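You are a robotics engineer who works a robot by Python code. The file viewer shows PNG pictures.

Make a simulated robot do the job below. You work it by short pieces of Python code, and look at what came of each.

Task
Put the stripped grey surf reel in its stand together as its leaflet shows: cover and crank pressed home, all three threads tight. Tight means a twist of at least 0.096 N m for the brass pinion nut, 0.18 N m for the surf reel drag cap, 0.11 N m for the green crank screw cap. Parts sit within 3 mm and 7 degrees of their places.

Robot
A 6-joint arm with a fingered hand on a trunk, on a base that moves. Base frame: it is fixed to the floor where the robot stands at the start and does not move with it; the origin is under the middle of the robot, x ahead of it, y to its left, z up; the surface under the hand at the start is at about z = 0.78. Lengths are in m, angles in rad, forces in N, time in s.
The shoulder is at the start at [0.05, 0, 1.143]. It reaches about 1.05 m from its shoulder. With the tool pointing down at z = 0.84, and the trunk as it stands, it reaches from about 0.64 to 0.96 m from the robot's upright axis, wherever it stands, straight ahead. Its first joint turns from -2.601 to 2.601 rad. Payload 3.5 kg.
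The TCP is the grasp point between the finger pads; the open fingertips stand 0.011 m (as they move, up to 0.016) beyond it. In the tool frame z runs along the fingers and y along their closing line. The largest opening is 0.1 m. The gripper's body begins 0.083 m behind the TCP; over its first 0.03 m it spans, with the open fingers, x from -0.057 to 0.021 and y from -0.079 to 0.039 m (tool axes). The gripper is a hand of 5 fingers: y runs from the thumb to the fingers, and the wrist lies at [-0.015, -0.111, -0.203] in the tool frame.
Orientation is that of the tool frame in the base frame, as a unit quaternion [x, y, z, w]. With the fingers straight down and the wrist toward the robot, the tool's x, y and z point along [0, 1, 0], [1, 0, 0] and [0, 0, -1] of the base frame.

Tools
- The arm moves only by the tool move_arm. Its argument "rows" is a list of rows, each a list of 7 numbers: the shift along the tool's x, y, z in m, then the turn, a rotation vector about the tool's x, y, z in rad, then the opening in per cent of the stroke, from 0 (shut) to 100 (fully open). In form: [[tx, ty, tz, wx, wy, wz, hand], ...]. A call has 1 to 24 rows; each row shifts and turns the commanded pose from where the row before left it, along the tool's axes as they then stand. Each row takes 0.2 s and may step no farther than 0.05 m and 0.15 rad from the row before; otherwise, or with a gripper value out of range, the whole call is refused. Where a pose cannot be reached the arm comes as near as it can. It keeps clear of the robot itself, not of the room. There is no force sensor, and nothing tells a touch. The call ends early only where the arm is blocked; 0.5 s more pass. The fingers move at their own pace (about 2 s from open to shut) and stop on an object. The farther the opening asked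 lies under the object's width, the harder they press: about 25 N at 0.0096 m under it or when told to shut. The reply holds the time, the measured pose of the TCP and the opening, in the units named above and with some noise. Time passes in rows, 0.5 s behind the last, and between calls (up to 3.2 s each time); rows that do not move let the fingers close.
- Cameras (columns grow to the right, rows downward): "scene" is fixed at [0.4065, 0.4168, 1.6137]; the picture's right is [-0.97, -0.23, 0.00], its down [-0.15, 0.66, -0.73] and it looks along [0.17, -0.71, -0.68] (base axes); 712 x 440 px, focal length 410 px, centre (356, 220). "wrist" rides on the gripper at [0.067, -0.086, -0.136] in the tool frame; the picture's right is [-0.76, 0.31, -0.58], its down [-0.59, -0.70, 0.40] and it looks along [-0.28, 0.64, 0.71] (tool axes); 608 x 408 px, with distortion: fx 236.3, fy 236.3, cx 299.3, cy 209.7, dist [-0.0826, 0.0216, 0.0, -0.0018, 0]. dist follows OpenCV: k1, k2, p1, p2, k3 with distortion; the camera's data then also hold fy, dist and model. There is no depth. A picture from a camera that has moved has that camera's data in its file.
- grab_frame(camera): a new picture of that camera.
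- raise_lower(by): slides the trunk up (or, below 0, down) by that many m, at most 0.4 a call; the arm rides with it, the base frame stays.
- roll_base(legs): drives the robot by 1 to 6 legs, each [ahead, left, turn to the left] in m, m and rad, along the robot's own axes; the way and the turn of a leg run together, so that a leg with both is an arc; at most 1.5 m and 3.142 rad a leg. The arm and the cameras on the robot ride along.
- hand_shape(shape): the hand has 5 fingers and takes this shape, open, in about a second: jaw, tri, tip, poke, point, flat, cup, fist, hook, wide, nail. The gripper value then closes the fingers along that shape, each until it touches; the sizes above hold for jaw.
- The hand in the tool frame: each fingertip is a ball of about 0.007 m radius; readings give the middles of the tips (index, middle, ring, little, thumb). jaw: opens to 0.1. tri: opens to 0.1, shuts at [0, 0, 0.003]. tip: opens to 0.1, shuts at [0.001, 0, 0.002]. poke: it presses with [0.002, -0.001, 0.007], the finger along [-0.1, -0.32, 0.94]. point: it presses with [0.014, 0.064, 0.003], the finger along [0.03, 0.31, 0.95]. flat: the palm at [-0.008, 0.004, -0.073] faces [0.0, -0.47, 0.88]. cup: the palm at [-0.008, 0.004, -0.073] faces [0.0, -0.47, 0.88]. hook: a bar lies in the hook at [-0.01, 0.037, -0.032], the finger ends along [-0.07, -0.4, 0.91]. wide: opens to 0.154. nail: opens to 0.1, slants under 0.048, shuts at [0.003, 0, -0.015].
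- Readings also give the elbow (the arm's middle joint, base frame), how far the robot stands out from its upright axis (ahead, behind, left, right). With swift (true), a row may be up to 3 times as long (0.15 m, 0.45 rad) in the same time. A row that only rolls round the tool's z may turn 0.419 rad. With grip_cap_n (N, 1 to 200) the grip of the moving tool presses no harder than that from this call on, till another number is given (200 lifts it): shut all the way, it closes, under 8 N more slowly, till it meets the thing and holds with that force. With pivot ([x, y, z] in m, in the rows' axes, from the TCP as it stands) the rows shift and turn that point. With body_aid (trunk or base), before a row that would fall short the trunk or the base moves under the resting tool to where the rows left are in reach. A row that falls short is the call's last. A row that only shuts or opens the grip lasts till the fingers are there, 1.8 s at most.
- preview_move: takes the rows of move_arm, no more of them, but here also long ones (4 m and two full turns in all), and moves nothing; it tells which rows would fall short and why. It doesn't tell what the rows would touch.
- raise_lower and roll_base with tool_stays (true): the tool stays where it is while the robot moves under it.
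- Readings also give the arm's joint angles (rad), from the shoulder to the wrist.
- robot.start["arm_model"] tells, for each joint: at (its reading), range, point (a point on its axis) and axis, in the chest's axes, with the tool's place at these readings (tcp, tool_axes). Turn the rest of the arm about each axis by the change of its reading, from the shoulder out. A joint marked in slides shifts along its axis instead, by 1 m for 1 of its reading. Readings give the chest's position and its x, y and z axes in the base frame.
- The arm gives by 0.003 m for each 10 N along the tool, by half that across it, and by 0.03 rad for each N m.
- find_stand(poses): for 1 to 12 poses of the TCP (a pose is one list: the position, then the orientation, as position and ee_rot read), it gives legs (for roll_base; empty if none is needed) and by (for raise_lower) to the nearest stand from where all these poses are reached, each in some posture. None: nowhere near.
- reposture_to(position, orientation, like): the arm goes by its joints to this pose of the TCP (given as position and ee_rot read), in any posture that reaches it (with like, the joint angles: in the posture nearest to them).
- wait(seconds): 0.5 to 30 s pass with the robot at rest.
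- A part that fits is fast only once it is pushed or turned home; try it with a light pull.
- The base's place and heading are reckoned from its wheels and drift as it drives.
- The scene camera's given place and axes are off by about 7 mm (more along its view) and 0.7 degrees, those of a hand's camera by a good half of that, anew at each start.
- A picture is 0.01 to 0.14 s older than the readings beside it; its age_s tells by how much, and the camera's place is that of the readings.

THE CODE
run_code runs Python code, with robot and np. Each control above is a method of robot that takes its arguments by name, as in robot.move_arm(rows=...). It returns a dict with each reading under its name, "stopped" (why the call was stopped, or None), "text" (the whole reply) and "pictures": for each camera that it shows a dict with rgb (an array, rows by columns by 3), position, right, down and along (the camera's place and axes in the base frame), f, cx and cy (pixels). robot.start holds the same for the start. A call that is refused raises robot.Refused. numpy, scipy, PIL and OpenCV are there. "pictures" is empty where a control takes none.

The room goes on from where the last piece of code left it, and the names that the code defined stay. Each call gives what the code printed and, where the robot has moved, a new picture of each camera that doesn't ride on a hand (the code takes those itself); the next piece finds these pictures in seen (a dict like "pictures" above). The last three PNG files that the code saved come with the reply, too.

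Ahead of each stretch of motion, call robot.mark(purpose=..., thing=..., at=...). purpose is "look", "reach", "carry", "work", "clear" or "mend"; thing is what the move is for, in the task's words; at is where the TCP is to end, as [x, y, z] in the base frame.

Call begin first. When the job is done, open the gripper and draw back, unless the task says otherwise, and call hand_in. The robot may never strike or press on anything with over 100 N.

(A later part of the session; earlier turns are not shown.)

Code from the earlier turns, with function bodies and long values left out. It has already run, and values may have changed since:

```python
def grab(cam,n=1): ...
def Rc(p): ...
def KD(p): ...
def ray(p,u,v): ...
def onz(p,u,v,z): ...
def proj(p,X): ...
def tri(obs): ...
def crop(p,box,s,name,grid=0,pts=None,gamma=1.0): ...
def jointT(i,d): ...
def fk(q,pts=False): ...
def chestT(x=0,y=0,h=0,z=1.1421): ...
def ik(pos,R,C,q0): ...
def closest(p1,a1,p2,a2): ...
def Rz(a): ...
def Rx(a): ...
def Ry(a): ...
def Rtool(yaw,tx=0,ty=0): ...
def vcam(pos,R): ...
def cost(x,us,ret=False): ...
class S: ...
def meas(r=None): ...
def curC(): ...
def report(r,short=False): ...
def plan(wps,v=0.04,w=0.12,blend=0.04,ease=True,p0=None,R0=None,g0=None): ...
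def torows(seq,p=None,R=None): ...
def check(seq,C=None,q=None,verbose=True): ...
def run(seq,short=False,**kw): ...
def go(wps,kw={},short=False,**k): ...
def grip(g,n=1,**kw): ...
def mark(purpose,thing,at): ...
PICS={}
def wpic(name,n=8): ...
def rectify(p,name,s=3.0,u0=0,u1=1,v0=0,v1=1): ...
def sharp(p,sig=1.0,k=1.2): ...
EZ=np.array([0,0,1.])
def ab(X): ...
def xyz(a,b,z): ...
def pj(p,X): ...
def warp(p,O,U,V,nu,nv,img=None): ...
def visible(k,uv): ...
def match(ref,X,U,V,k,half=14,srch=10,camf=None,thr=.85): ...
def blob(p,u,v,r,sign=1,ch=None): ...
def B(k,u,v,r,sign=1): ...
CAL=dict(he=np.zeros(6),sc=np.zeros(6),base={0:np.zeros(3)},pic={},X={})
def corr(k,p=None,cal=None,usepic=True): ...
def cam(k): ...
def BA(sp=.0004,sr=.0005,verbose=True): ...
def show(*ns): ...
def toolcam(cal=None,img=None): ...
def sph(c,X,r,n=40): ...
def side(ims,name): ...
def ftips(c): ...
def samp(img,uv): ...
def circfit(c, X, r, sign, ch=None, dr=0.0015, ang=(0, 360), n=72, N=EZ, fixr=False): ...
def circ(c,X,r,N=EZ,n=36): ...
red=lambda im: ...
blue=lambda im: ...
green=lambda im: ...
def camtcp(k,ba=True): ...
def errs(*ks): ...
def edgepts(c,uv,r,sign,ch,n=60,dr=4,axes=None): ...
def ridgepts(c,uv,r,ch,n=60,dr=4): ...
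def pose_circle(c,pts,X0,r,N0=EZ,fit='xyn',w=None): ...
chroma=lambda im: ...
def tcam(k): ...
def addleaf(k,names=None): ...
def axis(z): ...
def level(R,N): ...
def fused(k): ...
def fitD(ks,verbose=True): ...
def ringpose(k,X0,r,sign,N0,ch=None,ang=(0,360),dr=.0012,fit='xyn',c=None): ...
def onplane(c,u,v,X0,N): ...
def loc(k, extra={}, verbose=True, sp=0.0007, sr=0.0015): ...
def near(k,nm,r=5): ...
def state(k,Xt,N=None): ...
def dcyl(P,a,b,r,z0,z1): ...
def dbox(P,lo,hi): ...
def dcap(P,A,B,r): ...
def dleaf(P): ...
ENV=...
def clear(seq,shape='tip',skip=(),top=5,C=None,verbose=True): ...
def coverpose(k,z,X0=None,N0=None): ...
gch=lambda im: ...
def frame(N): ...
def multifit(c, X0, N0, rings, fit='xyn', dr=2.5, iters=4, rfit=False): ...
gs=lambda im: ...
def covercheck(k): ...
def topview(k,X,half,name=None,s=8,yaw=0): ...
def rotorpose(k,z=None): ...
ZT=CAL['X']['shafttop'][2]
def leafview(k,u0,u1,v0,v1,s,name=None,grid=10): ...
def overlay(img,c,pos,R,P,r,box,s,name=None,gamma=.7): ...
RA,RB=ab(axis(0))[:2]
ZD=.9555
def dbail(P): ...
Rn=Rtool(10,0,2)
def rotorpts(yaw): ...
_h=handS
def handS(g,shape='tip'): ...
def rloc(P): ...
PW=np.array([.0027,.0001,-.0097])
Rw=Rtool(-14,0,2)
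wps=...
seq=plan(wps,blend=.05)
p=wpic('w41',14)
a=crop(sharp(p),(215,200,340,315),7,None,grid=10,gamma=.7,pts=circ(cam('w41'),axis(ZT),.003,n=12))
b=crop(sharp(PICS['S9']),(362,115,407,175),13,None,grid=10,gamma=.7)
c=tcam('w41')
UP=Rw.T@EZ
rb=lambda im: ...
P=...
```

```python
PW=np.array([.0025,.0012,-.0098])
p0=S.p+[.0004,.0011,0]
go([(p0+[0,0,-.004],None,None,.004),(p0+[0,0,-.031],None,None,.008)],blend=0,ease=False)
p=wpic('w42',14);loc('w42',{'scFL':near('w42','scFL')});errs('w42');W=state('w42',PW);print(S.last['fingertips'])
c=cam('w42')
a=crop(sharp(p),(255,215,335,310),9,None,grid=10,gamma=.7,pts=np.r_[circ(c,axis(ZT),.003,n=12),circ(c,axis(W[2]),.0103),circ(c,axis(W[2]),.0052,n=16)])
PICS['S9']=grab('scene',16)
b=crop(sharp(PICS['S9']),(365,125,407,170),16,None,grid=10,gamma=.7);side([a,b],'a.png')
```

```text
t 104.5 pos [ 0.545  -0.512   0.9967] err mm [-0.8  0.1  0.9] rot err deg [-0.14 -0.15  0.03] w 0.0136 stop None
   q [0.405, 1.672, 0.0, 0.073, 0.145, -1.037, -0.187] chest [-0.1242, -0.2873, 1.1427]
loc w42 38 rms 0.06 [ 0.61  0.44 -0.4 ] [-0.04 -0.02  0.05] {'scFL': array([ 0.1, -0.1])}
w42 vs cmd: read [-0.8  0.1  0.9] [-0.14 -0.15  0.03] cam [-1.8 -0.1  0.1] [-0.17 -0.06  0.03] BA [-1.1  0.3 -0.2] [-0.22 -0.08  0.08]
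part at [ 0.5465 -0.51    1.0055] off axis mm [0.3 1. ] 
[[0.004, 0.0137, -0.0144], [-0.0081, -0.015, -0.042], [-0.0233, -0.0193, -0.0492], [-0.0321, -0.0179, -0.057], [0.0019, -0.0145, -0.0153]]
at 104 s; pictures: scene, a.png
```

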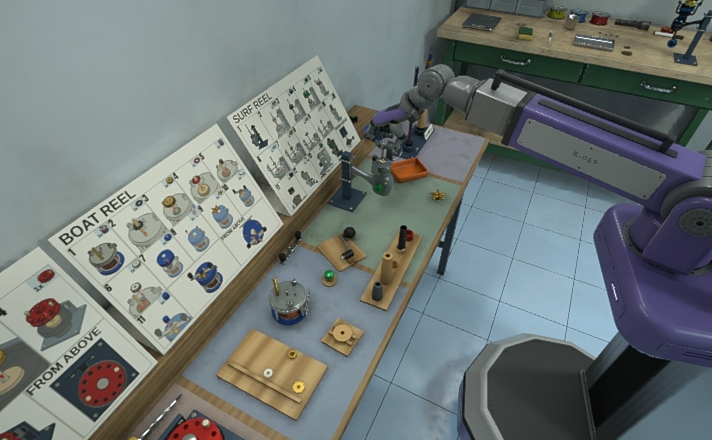

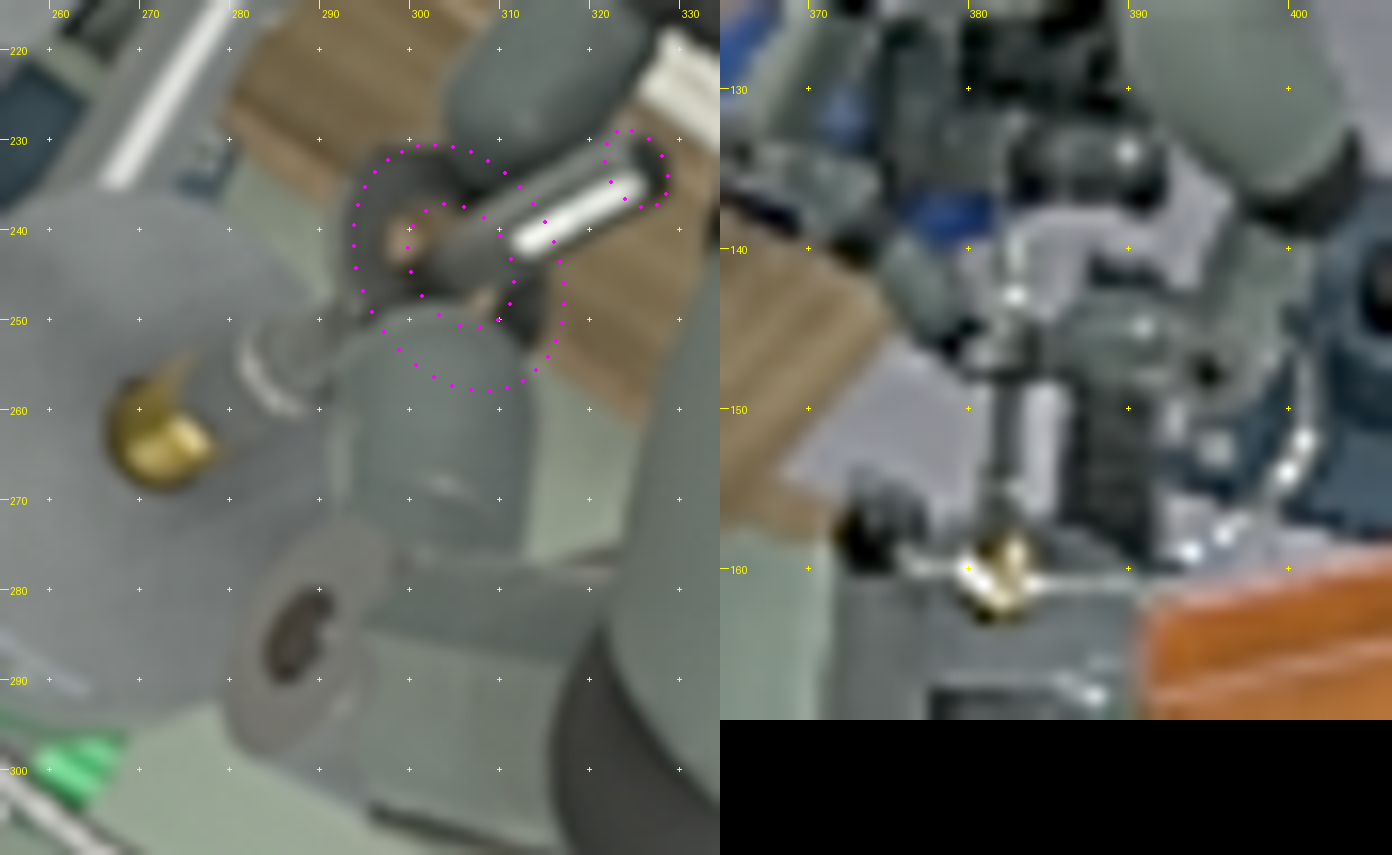

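```python
p0=S.p+[-.0002,-.0008,-.0135]
go([(p0,)],v=.007,ease=False)
p=wpic('w43',10);loc('w43',{'scFL':near('w43','scFL')});errs('w43');W=state('w43',PW)
c=cam('w43')
a=crop(sharp(p),(255,215,335,310),9,'a.png',grid=10,gamma=.7,pts=np.r_[circ(c,axis(ZT),.003,n=12),circ(c,axis(W[2]),.0103),circ(c,axis(W[2]),.0052,n=16)])
```

```text
t 105.3 pos [ 0.544  -0.5121  0.9826] err mm [-1.6  0.8  0.3] rot err deg [-0.14 -0.15  0.03] w 0.0136 stop None
   q [0.408, 1.649, 0.0, 0.072, 0.148, -1.014, -0.194] chest [-0.1242, -0.2873, 1.1428]
loc w43 36 rms 0.05 [-0.58  0.5  -1.05] [-0.01  0.01 -0.07] {'scFL': array([-0.1, -0.1])}
w43 vs cmd: read [-1.6  0.8  0.3] [-0.14 -0.15  0.03] cam [-0.7 -0.6  1.6] [-0.22 -0.07  0.13] BA [-1.4 -0.2  0.6] [-0.23 -0.06  0.06]
part at [ 0.5459 -0.5112  0.9927] off axis mm [-0.2 -0.3]
at 105 s; pictures: scene, a.png
```

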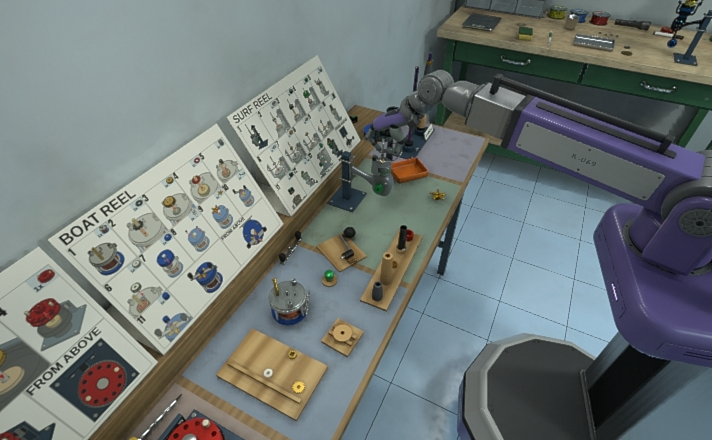

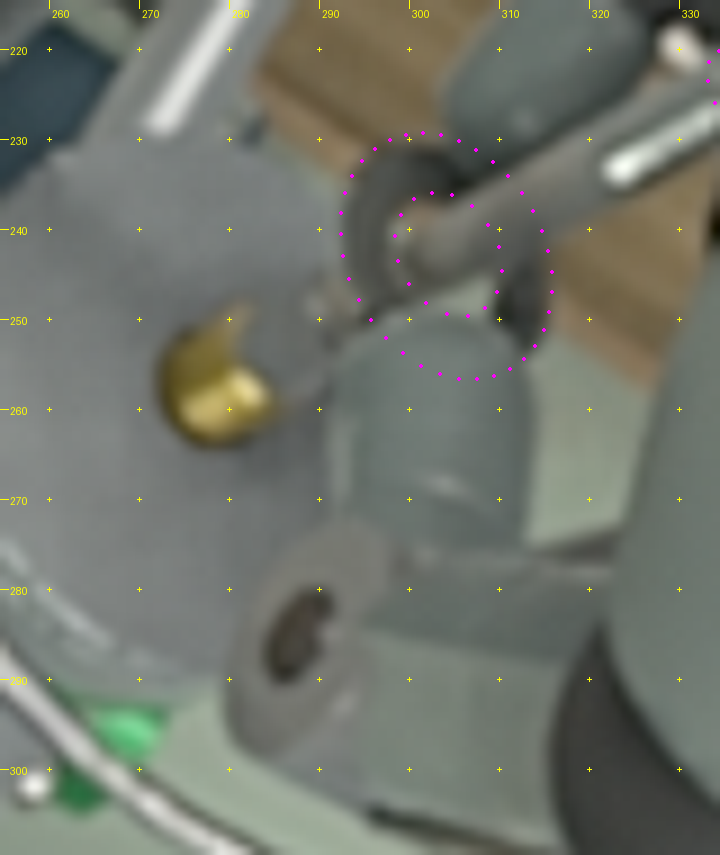

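```python
mark('clear','steel washer',S.p)
grip(23,1);print(S.last['fingertips'])
p=wpic('w44',12);loc('w44',{'scFL':near('w44','scFL')})
c=cam('w44')
a=crop(sharp(p),(245,215,335,310),8,None,grid=10,gamma=.7)
b=crop(sharp(p),(245,215,335,310),8,None,gamma=.7,pts=np.r_[circ(c,axis(ZD+.0015),.0103),circ(c,axis(ZD),.0254)]);side([a,b],'a.png')
```

```text
t 106.5 pos [ 0.5445 -0.5124  0.9833] err mm [-1.1  0.5  1. ] rot err deg [-0.14 -0.15  0.03] w 0.0232 stop None
[[0.0031, 0.0191, -0.0136], [-0.0083, -0.0136, -0.0357], [-0.0236, -0.0165, -0.0428], [-0.0326, -0.0153, -0.0509], [0.0011, -0.0189, -0.0144]]
loc w44 37 rms 0.05 [ 0.51 -0.58 -0.83] [-0.08  0.06  0.  ] {'scFL': array([-0.1,  0. ])}
at 107 s; pictures: scene, a.png
```

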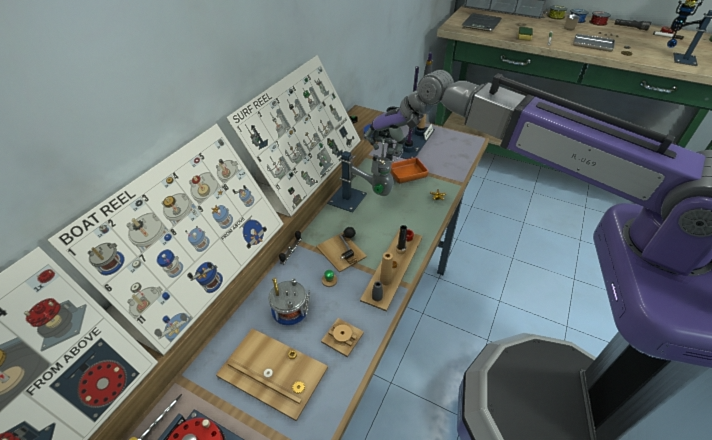

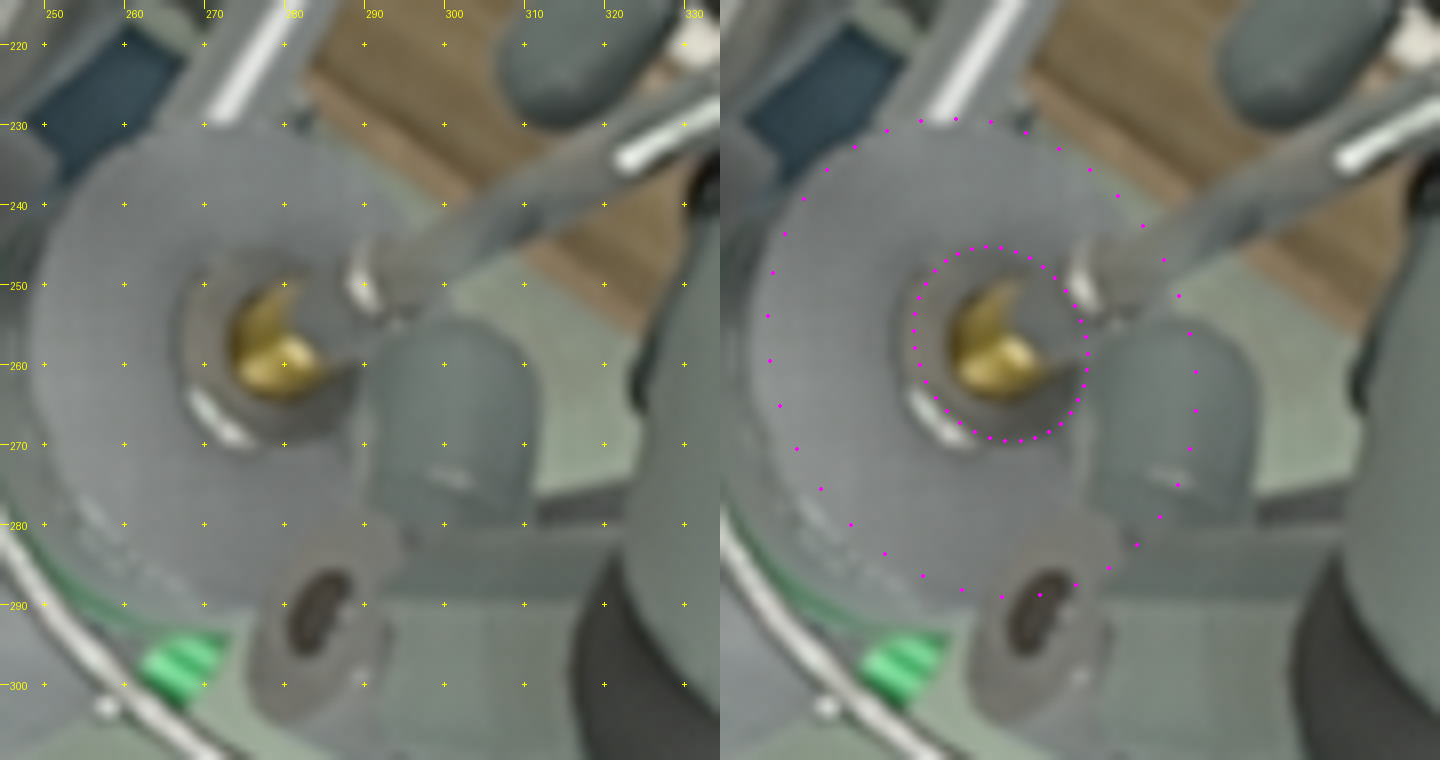

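```python
handS=_h;ZD=.9545
c=cam('w5');Xn=CAL['X']['nut']
C6=np.array([onz(c,u,v,Xn[2]) for u,v in[(235.7,303),(230,289),(216.5,286.5),(205,298.5),(209.5,314),(224.5,316)]]);d=C6-Xn
ang=np.degrees(np.arctan2(d[:,1],d[:,0]));print(Xn,np.linalg.norm(d,axis=1),ang,ang%60)
PNUT=np.array([0,-.003,.0035])
for tilt in(4,7,10):
    for g,po in((17,-.003),(25,-.0005)):
        out=[]
        for ty in range(-75,76,15):
            R=Rtool(ty-14,0,tilt);o=dict(clear([(axis(ZD+.0085)-R@np.array([0,po,.0035]),R,g)],'tip',verbose=False))
            k=min(('armL','armR','bail'),key=lambda k:o[k][0]);out.append('%d:%.0f%s/%s'%(ty,o[k][0]*1e3,k[-1],o[k][1][:2]))
        print(tilt,g,'shaft %.1f %s'%(o['shaft'][0]*1e3,o['shaft'][1]),' '.join(out))
```

```text
[0.6406 0.0032 0.7958] [0.0095 0.0094 0.0096 0.0098 0.0098 0.0092] [ -45.1273   16.0873   71.2559  132.4643 -168.9761 -111.7305] [14.8727 16.0873 11.2559 12.4643 11.0239  8.2695]
4 17 shaft 1.5 curled -75:-1L/th -60:0l/cu -45:2R/cu -30:2R/cu -15:2R/cu 0:3R/cu 15:1R/cu 30:2R/cu 45:4l/th 60:-2R/th 75:-4R/th
4 25 shaft 2.0 curled -75:-3L/th -60:-1l/th -45:0l/th -30:1l/th -15:2l/th 0:1l/th 15:1R/cu 30:0l/th 45:-1l/th 60:-3R/th 75:-8R/th
7 17 shaft 1.5 thumb -75:-0l/cu -60:-2l/cu -45:0l/cu -30:0R/cu -15:0R/cu 0:-0R/cu 15:-1R/cu 30:-1R/cu 45:3R/cu 60:-3R/th 75:-4R/th
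7 25 shaft 3.9 curled -75:-2l/th -60:-1l/cu -45:0l/th -30:0R/cu -15:0R/cu 0:-0R/cu 15:-2R/cu 30:-2R/cu 45:-1l/th 60:-5R/th 75:-8R/th
10 17 shaft 1.5 thumb -75:-2l/cu -60:-4l/cu -45:-2l/cu -30:-2R/cu -15:-2R/cu 0:-3R/cu 15:-4R/cu 30:-3R/cu 45:2R/th 60:-4R/th 75:-5R/th
10 25 shaft 5.7 curled -75:-2l/th -60:-4l/cu -45:-2l/cu -30:-2R/cu -15:-2R/cu 0:-3R/cu 15:-4R/cu 30:-4R/cu 45:-2l/th 60:-7R/th 75:-8R/th
at 107 s; pictures: none, as the robot has not moved
```

```python
go([(S.p+[0,0,.06],)],v=.025)
r=robot.hand_shape(shape='tip');S.g=100.;report(r,True)
Rn=Rtool(-17.7,0,4);XN=np.r_[Xn[:2],.7935];PT2=np.array([.0003,-.0008,.0037])
mark('reach','brass pinion nut',XN-Rn@PT2)
wps=[(xyz(.645,-.2,1.05),Rw,55),(XN+xyz(.0,-.02,.11)-Rn@PT2,Rn,25),(XN+[0,0,.03]-Rn@PT2,Rn,25,.025)]
seq=plan(wps,blend=.07);check(seq);clear(seq,'tip',top=6)
run(seq)
p=wpic('w45',12);print(S.last['fingertips'])
loc('w45',{'gear':near('w45','gear',1)} if False else {});errs('w45')
c=cam('w45');HX=lambda X,a,r=.00955:np.array([X+r*np.array([np.cos(t),np.sin(t),0]) for t in np.radians(a+np.arange(6)*60)])
crop(sharp(p),(235,200,335,310),9,'a.png',grid=10,gamma=.8,pts=np.r_[pj(c,HX(Xn,12.3)),pj(c,HX(Xn-[0,0,.008],12.3)),circ(c,Xn,.0052,n=16)])
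PICS['S9']=grab('scene',16)
crop(sharp(PICS['S9']),(355,125,415,200),12,'c.png',grid=10,gamma=.7,pts=pj(cam('S'),list(rotorpts(-104).values())))
```

```text
t 107.6 pos [ 0.547  -0.513   1.0421] err mm [ 1.4 -0.1 -0.2] rot err deg [-0.3  -0.13  0.03] w 0.0233 stop None
   q [0.405, 1.754, 0.0, 0.08, 0.138, -1.119, -0.173] chest [-0.1242, -0.2873, 1.1427]
t 108.5 pos [ 0.5466 -0.5131  1.0416] err mm [ 1.  -0.2 -0.7] rot err deg [-0.14 -0.15  0.03] w 0.0993 stop None
n 18 max ik err 0.0 qmin [-0.46  1.4   0.    0.07 -0.49 -1.12 -0.13] qmax [ 0.37  1.77  0.    0.2   0.12 -0.93  0.99] max dq 0.09
  clear: boat 27(curled@17), bail 35(thumb@0), table 38(index@17), shaft 42(curled@0), armL 48(index@1), armR 73(thumb@0)
t 113.1 pos [0.6408 0.0023 0.8259] err mm [-0.4 -0.1 -1.3] rot err deg [-0.29  0.1  -0.05] w 0.0268 stop None
   q [-0.461, 1.403, 0.0, 0.199, -0.494, -0.934, 0.997] chest [-0.1235, -0.287, 1.1428]
[[-0.0001, 0.0192, 0.0041], [-0.0094, -0.0117, -0.031], [-0.0238, -0.017, -0.0399], [-0.0325, -0.0163, -0.0486], [-0.0006, -0.021, 0.0032]]
loc w45 4 rms 0.05 [ 0.5  -0.72  0.17] [ 0.15 -0.02  0.02] {}
w45 vs cmd: read [-0.4 -0.1 -1.3] [-0.29  0.1  -0.05] cam [-1.2  0.7 -0.7] [-0.28  0.09 -0.13] BA [-0.7  0.4 -0.7] [-0.14  0.07 -0.11]
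at 113 s; pictures: scene, a.png, c.png
```

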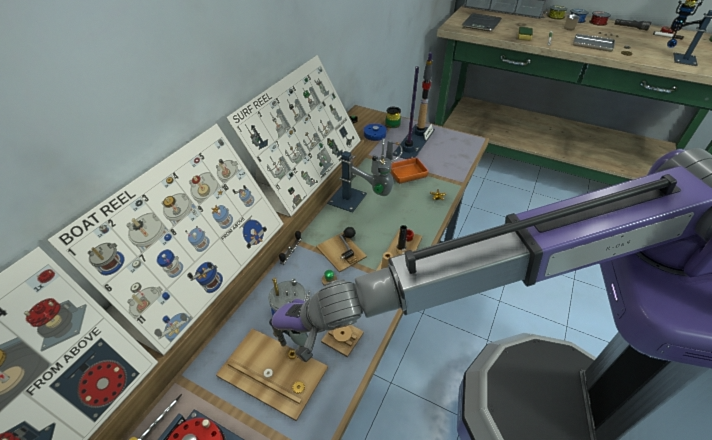

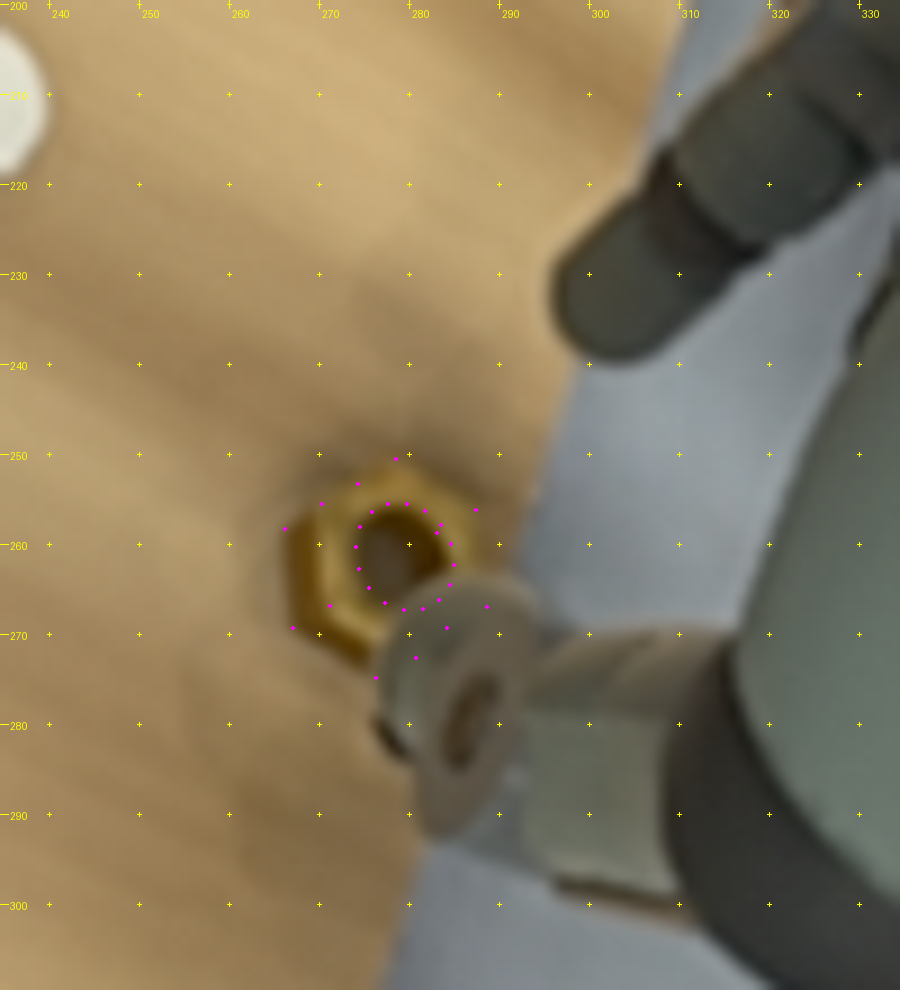

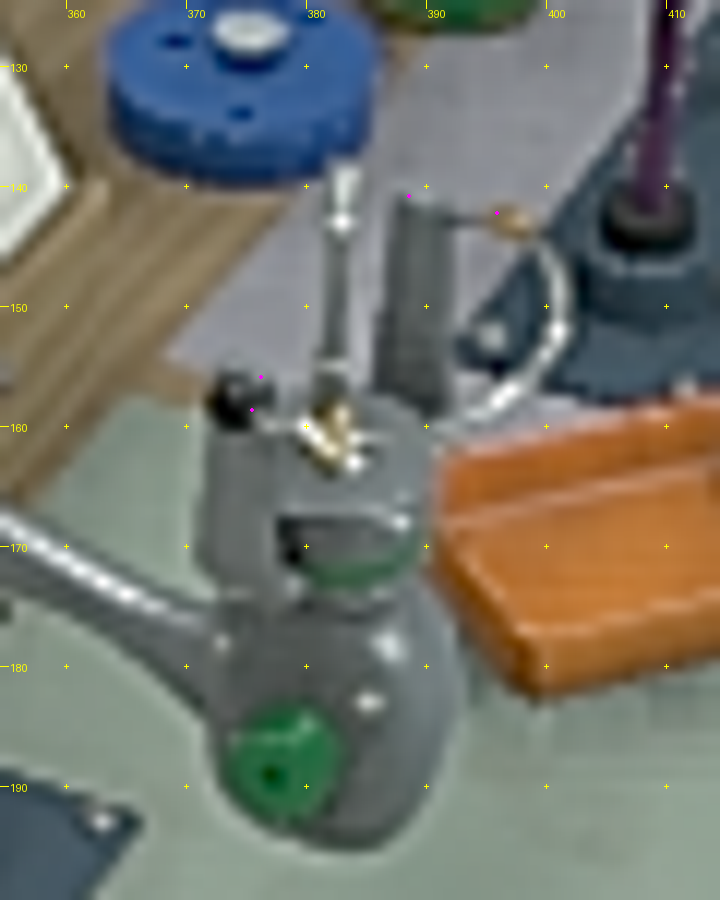

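```python
off=camtcp('w45')[0]-PICS['w45']['cp'];PT2=np.array([0,-.002,.0037]);XN[2]=.7930
go([(XN-Rn@PT2-off,Rn,25)],v=.008)
wpic('w46',6)
grip(0,1,grip_cap_n=7);print(S.last['fingertips'])
wpic('w47',6)
mark('carry','brass pinion nut',axis(.965))
go([(S.p+[0,0,.032],)],v=.008,ease=False);print(S.last['fingertips'])
wpic('w48',10);errs('w46','w47','w48')
side([crop(sharp(PICS[k]),(272,222,322,292),9.5,None,grid=10,gamma=.7) for k in('w46','w47','w48')],'a.png')
crop(sharp(grab('scene',12)),(260,305,330,375),13,'b.png',gamma=.7)
```

```text
t 114.3 pos [0.6418 0.0023 0.7997] err mm [-1.3  0.3  2.3] rot err deg [-0.29  0.1  -0.05] w 0.0269 stop None
   q [-0.459, 1.365, 0.0, 0.206, -0.508, -0.899, 1.016] chest [-0.1236, -0.287, 1.1429]
t 115.9 pos [0.6433 0.0021 0.7987] err mm [0.2 0.1 1.3] rot err deg [-0.29  0.1  -0.05] w 0.0145 stop None
[[0.0017, 0.0147, 0.0036], [-0.0091, -0.0151, -0.0385], [-0.0229, -0.0183, -0.0463], [-0.0311, -0.0181, -0.055], [0.0015, -0.0125, 0.0029]]
t 117.2 pos [0.6436 0.0022 0.8298] err mm [0.5 0.2 0.4] rot err deg [-0.29  0.1  -0.05] w 0.0016 stop None
   q [-0.459, 1.408, 0.0, 0.201, -0.49, -0.937, 0.988] chest [-0.1235, -0.287, 1.1428]
[[0.0018, 0.0089, 0.0013], [-0.0084, -0.0154, -0.0477], [-0.0228, -0.019, -0.0552], [-0.0321, -0.0174, -0.0634], [-0.0002, -0.008, 0.0032]]
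w46 vs cmd: read [-1.3  0.3  2.3] [-0.29  0.1  -0.05] cam [-0.1 -0.7  1.1] [-0.22  0.05 -0.14] BA [-0.1 -0.7  1.1] [-0.22  0.05 -0.14]
w47 vs cmd: read [0.2 0.1 1.3] [-0.29  0.1  -0.05] cam [1.4 0.6 0.3] [-0.21  0.1  -0.06] BA [1.4 0.6 0.3] [-0.21  0.1  -0.06]
w48 vs cmd: read [0.5 0.2 0.4] [-0.29  0.1  -0.05] cam [ 0.3 -0.   1.4] [-0.24  0.16 -0.12] BA [ 0.3 -0.   1.4] [-0.24  0.16 -0.12]
at 117 s; pictures: scene, a.png, b.png
```

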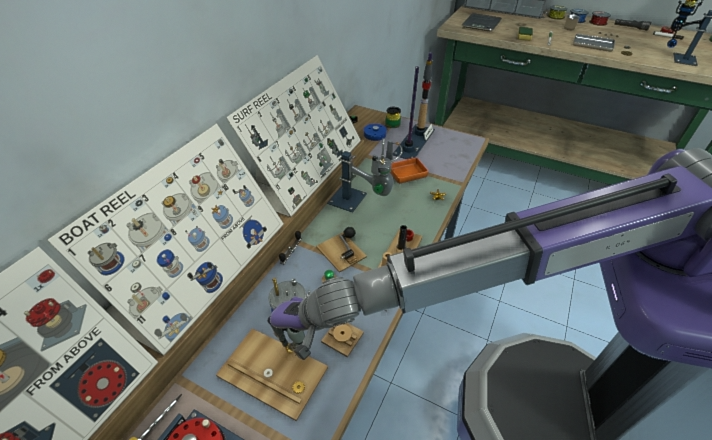

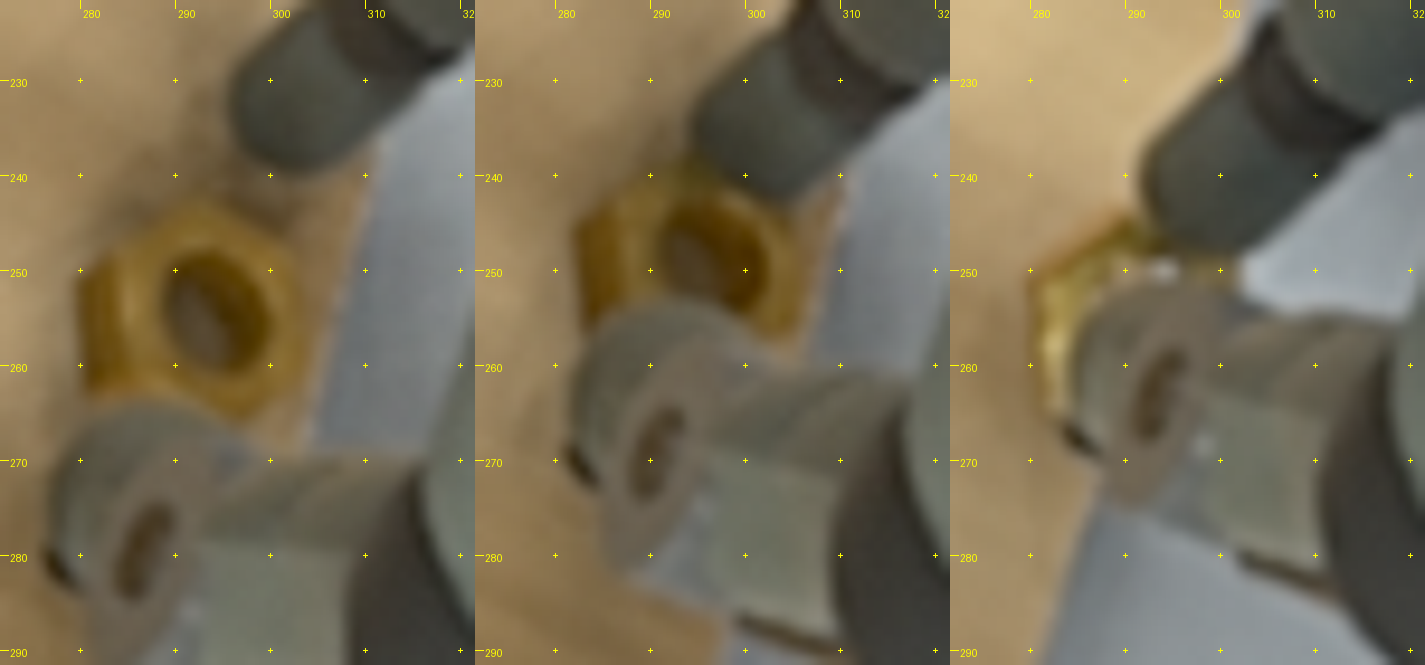

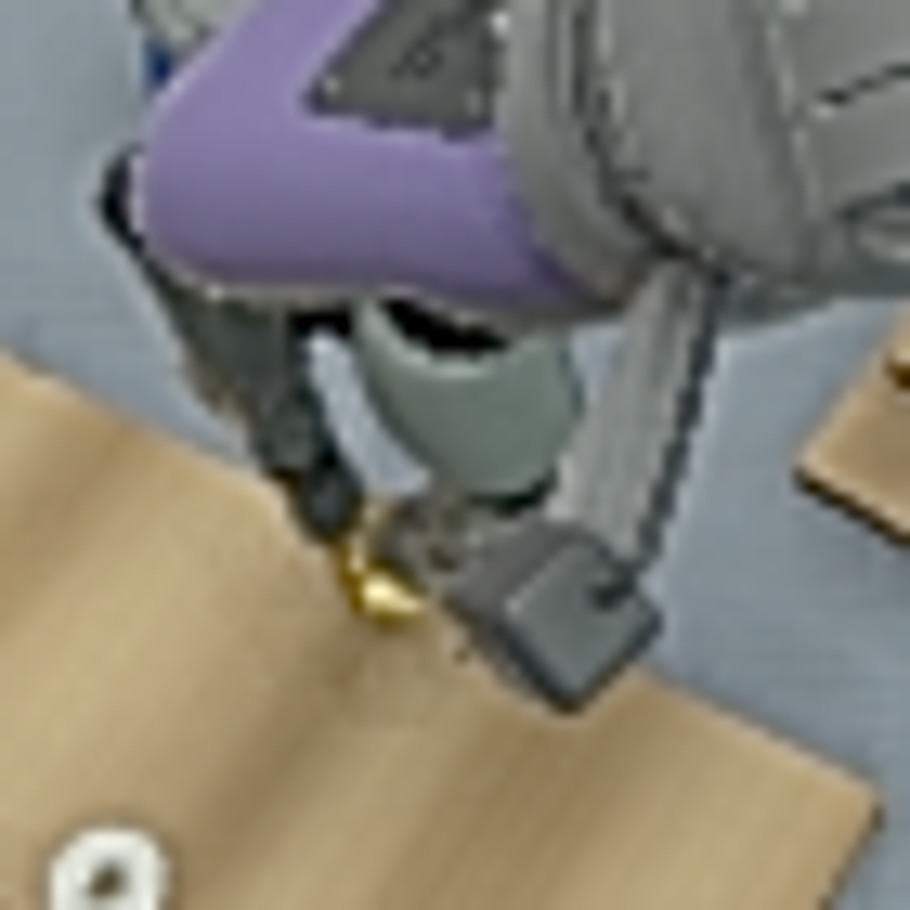

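```python
p=wpic('w49',16);s_=grab('scene',16)
c=cam('w49')
a=crop(sharp(p),(255,222,322,292),11,None,grid=10,gamma=.7,pts=np.r_[pj(c,HX(Xn,12.3))])
b=crop(sharp(s_),(275,335,305,365),24,None,gamma=.7,grid=5,pts=np.r_[pj(cam('S'),HX(Xn,12.3))]);side([a,b],'a.png')
print(tri([(c,289.5,256),(cam('S'),289.3,350.3)]),camtcp('w49')[0])
```

```text
(array([0.6385, 0.0107, 0.8275]), [array([-3.29, -1.19]), array([ 0.62, -1.15])]) [0.6434 0.002  0.8308]
at 117 s; pictures: a.png
```

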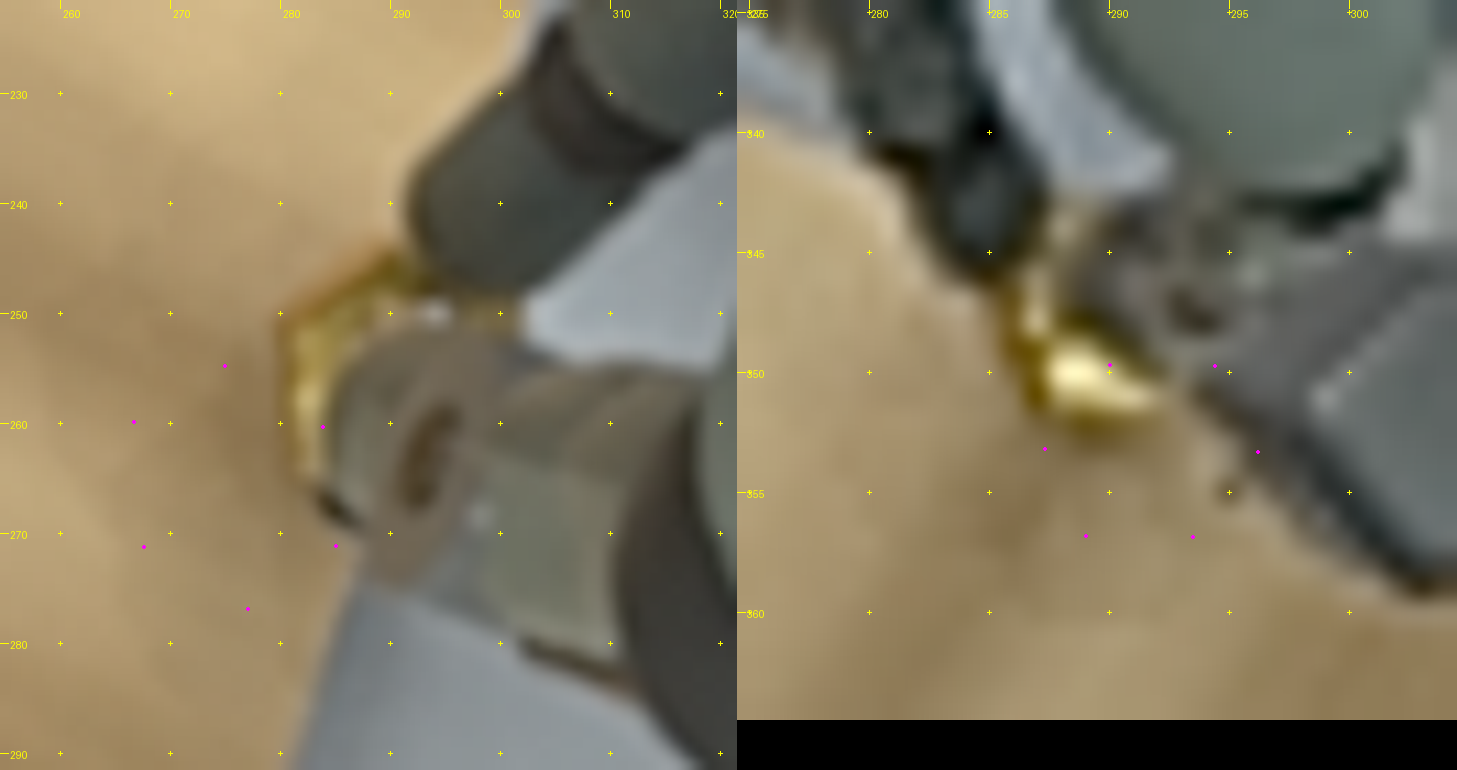

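```python
cs=cam('S')
for uv in((252,328.3),(327,366),(296,419.5),(215.5,374.5),(227,363),(300,401)): print(onz(cs,*uv,.788))
tips=np.array(S.last['fingertips']);PNv=(tips[0]+tips[4])/2;print(PNv)
Rm=Rtool(-17.7,6,0);XM=np.array([.622,.022,.788+.0087])
mark('mend','brass pinion nut',XM-Rm@PNv)
off=camtcp('w48')[0]-PICS['w48']['cp'];off[2]=-.0003
wps=[(XM-Rm@PNv-off+[0,0,.012],Rm),(XM-Rm@PNv-off,Rm,None,.004)]
seq=plan(wps,v=.015,blend=.005);clear(seq,'tip');run(seq)
wpic('w50',6)
grip(22,1);print(S.last['fingertips'])
wpic('w51',10);errs('w50','w51')
side([crop(sharp(PICS[k]),(265,215,325,295),10,None,grid=10,gamma=.7) for k in('w50','w51')],'a.png')
crop(sharp(grab('scene',12)),(260,320,330,390),13,'b.png',gamma=.7)
```

```text
[ 0.7515 -0.0384  0.788 ]
[0.5604 0.0102 0.788 ]
[0.5888 0.1283 0.788 ]
[0.7816 0.0806 0.788 ]
[0.7696 0.0518 0.788 ]
[0.5926 0.093  0.788 ]
[0.0008 0.0004 0.0023]
  clear: table 9(index@6), boat 30(curled@0), cork 115(palm@0), shelf 161(index@0), leaf 168(index@0)
t 118.8 pos [0.6215 0.0205 0.8053] err mm [ 0.3 -0.8  6. ] rot err deg [-0.05 -0.17  0.11] w 0.0144 stop None
   q [-0.489, 1.391, 0.0, 0.216, -0.443, -1.037, 0.955] chest [-0.1251, -0.2871, 1.1425]
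t 120.2 pos [0.6211 0.0195 0.8028] err mm [-0.1 -1.8  3.5] rot err deg [-0.05 -0.17  0.11] w 0.0218 stop None
[[0.0008, 0.0159, 0.003], [-0.0082, -0.015, -0.0481], [-0.0228, -0.019, -0.0552], [-0.0321, -0.0174, -0.0634], [-0.0012, -0.0112, 0.0008]]
w50 vs cmd: read [ 0.3 -0.8  6. ] [-0.05 -0.17  0.11] cam [ 0.9 -2.   5.3] [-0.13 -0.19  0.07] BA [ 0.9 -2.   5.3] [-0.13 -0.19  0.07]
w51 vs cmd: read [-0.1 -1.8  3.5] [-0.05 -0.17  0.11] cam [-0.  -1.3  1. ] [-0.04 -0.17  0.13] BA [-0.  -1.3  1. ] [-0.04 -0.17  0.13]
at 121 s; pictures: scene, a.png, b.png
```

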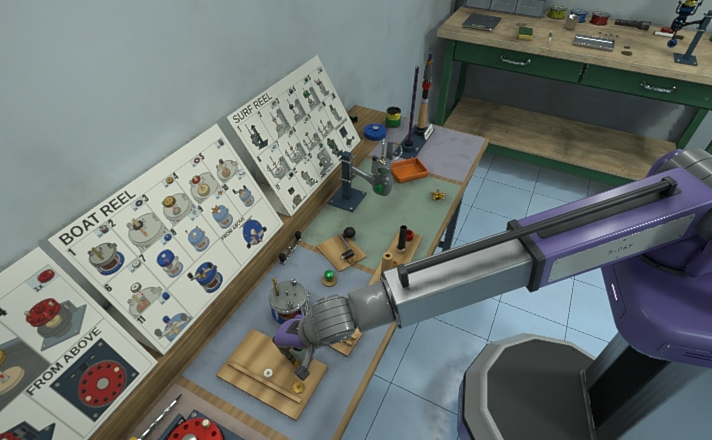

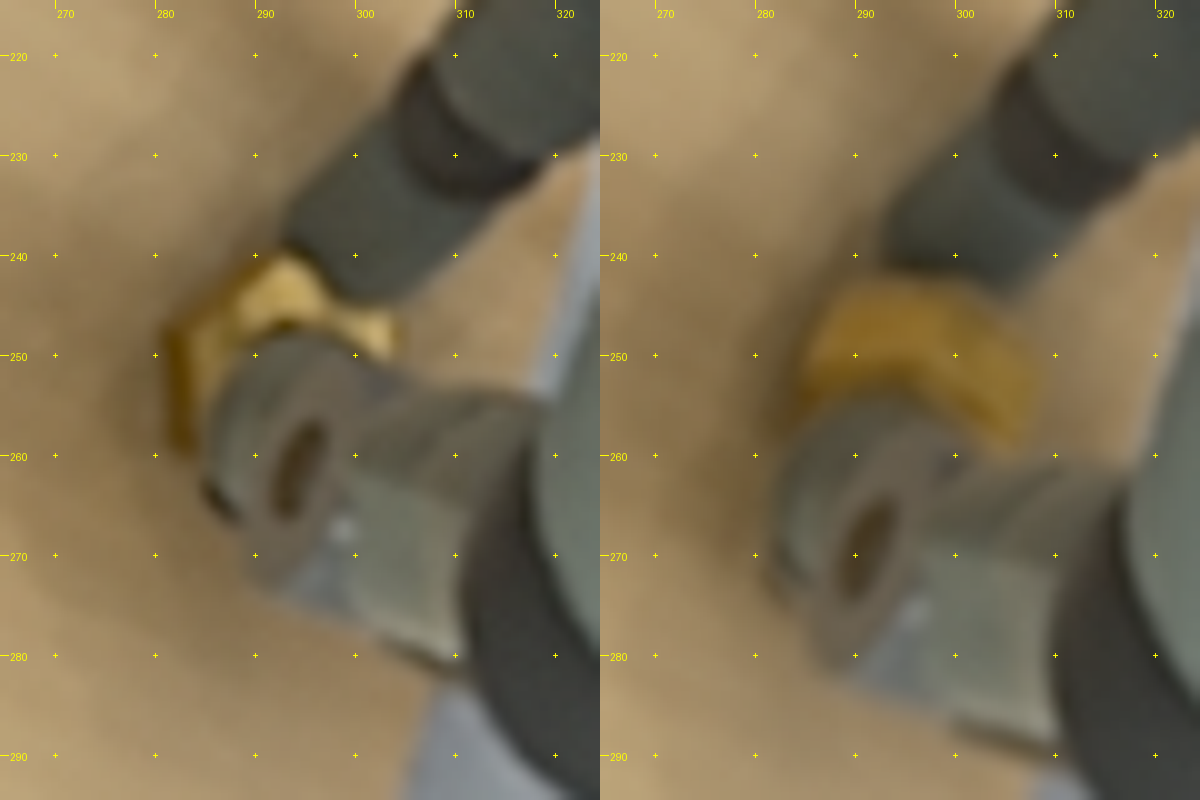

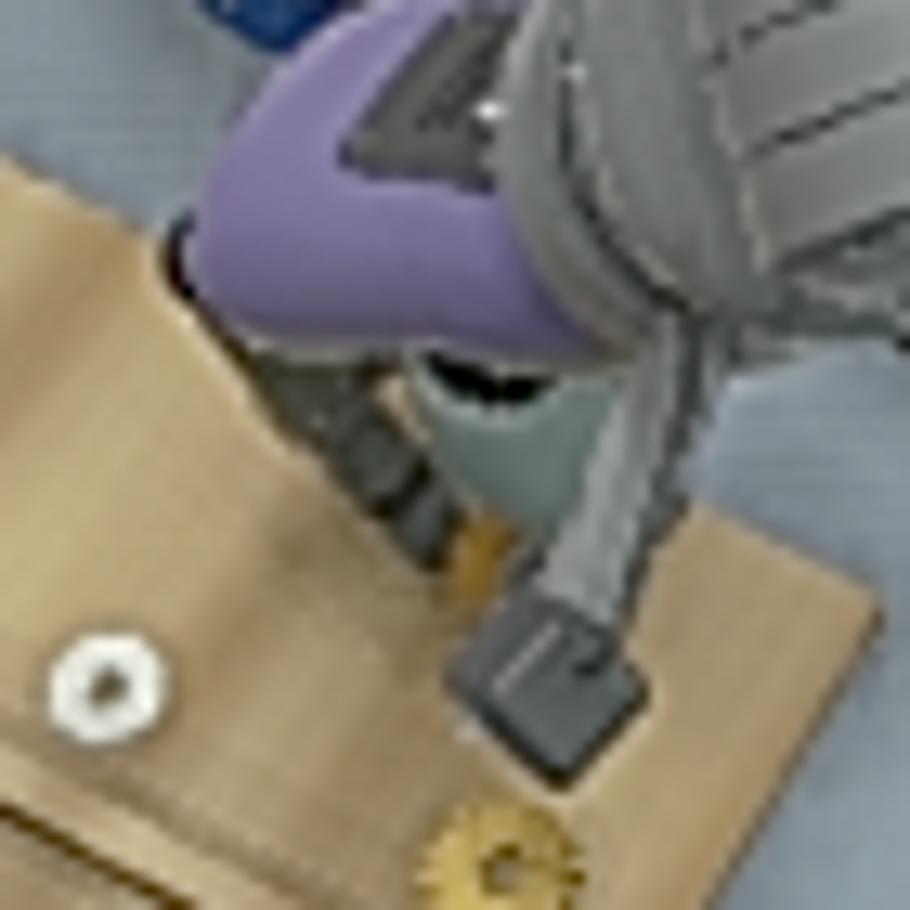

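```python
p=wpic('w52',16);s_=grab('scene',16)
a=crop(sharp(p),(265,215,325,295),11,None,grid=10,gamma=.7)
b=crop(sharp(s_),(280,348,312,380),24,None,gamma=.7,grid=5);side([a,b],'a.png')
print(camtcp('w52')[0],S.p)
```

```text
[0.6213 0.0201 0.8   ] [0.6212 0.0213 0.7993]
at 121 s; pictures: a.png
```

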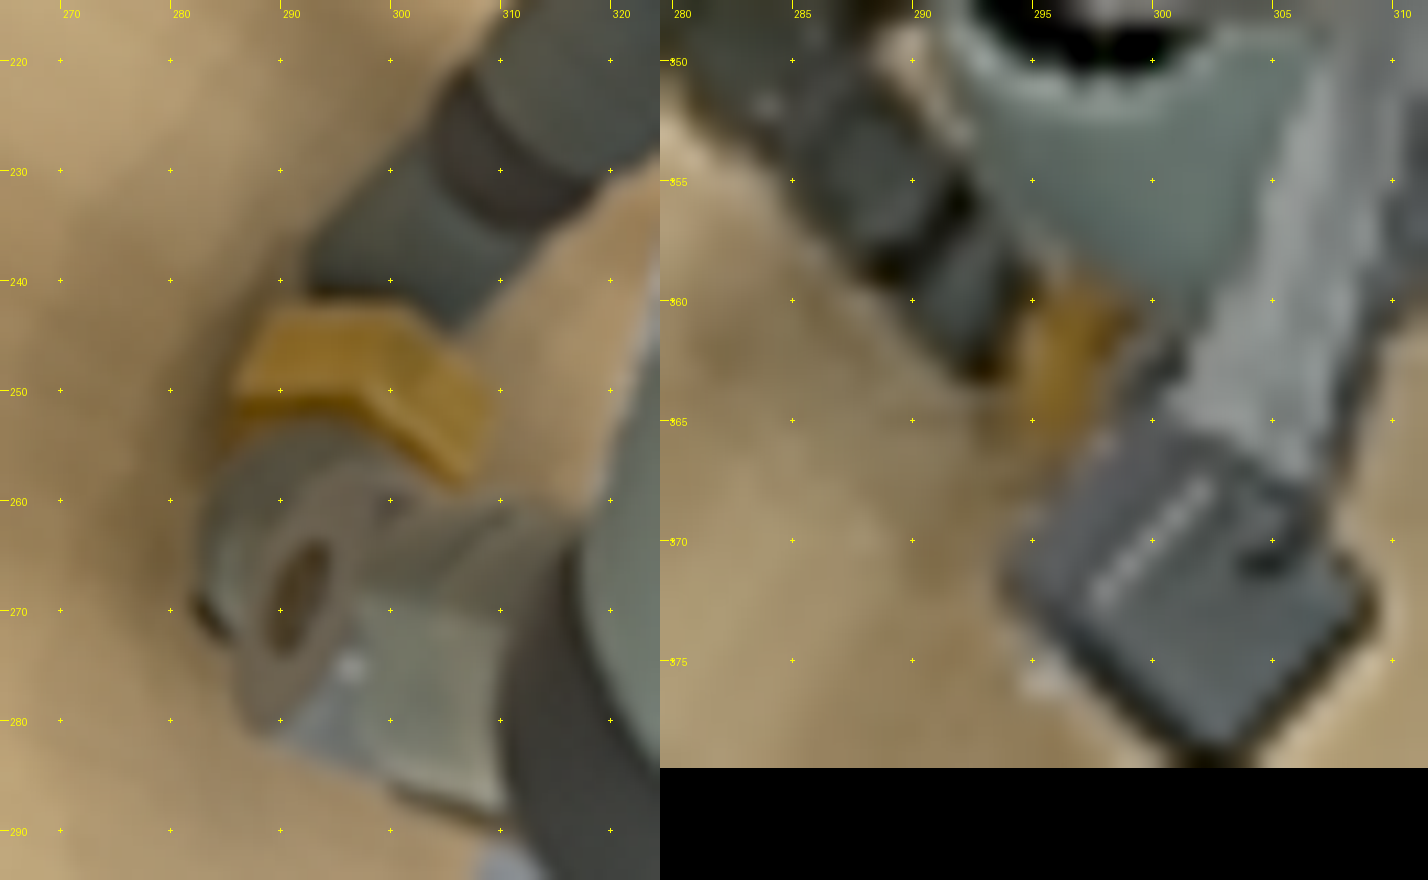

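```python
R0=Rtool(-17.7,0,0);ey=R0[:,1];pb=S.p.copy();pb[2]=.8035
run([(pb,R0,32)],True);grip(32,1);print(S.last['fingertips'])
p=wpic('w53',8)
crop(sharp(p),(265,215,325,295),11,'a.png',grid=10,gamma=.7)
c=tcam('w53');print(errs('w53'))
```

```text
t 121.7 pos [0.622  0.0214 0.8049] err mm [0.8 0.1 1.4] rot err deg [0.09 0.07 0.13] w 0.0282 stop None
t 122.1 pos [0.6219 0.0217 0.8047] err mm [0.7 0.4 1.2] rot err deg [-0.09 -0.07  0.13] w 0.0274 stop None
[[0.0003, 0.0222, 0.0038], [-0.0092, -0.012, -0.0316], [-0.0233, -0.0168, -0.0408], [-0.0335, -0.0162, -0.049], [-0.0004, -0.0245, 0.003]]
w53 vs cmd: read [0.7 0.4 1.2] [-0.09 -0.07  0.13] cam [ 1.4 -0.6  0.4] [-0.04 -0.05  0.11] BA [ 1.4 -0.6  0.4] [-0.04 -0.05  0.11]
None
at 122 s; pictures: scene, a.png
```

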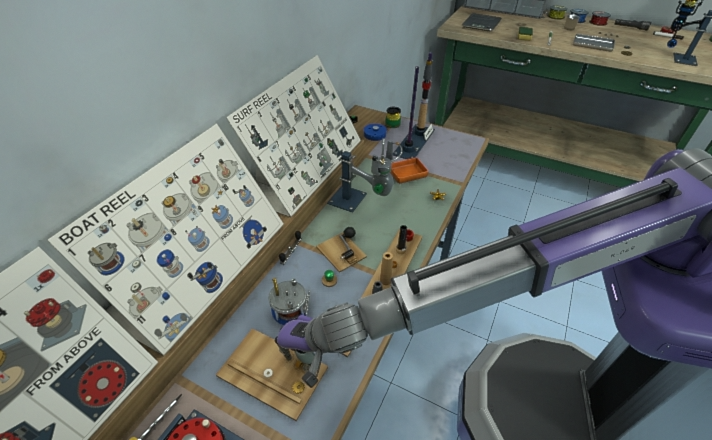

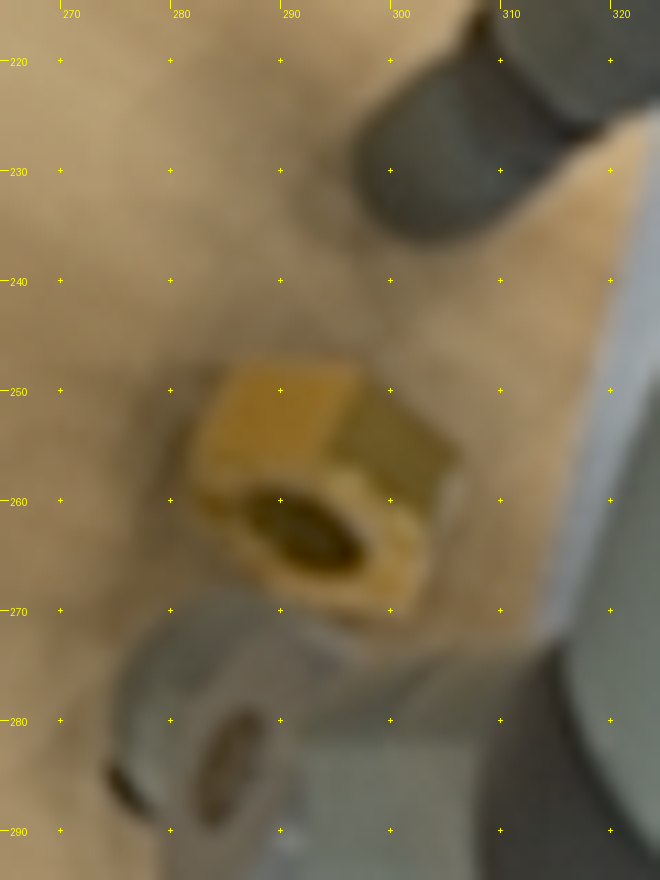

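```python
c=cam('w53');F=onz(c,292.3,262.7,.7963);tp,Rt=camtcp('w53');Ft=Rt.T@(F-tp);print(F,Ft)
gap=Ft[1]-(-.0245+.007);print(gap);ex=R0[:,0]
pb=S.p+ex*Ft[0]*1+[0,0,-.001]
seq=[(pb+ey*(gap*.5),R0,32),(pb+ey*(gap-.001),R0,32),(pb+ey*(gap+.002)+[0,0,.001],R0,32),(pb+ey*(gap+.005)+[0,0,.0025],R0,32),(pb+ey*(gap+.008)+[0,0,.0035],R0,32),(pb+ey*(gap+.010)+[0,0,.006],R0,32),(pb+ey*(gap+.011)+[0,0,.016],R0,32),(pb+ey*(gap+.011)+[0,0,.03],R0,32)]
clear(seq,'tip');run(seq)
p=wpic('w54',10);errs('w54')
crop(sharp(p),(225,205,325,305),9,'a.png',grid=10,gamma=.7)
```

```text
[0.6147 0.021  0.7963] [-0.0022 -0.0077  0.0076]
0.009804198083147416
  clear: table 13(index@0), boat 32(curled@4), cork 114(forearm@4), shelf 158(index@5), leaf 166(index@5)
t 124.1 pos [0.6424 0.0133 0.8347] err mm [2.  0.3 2.2] rot err deg [-0.09 -0.07  0.13] w 0.0272 stop None
   q [-0.489, 1.421, 0.0, 0.211, -0.534, -1.002, 0.991] chest [-0.1224, -0.2872, 1.1424]
w54 vs cmd: read [2.  0.3 2.2] [-0.09 -0.07  0.13] cam [0.8 0.8 1.4] [ 0.01 -0.1   0.06] BA [0.8 0.8 1.4] [ 0.01 -0.1   0.06]
at 124 s; pictures: scene, a.png
```

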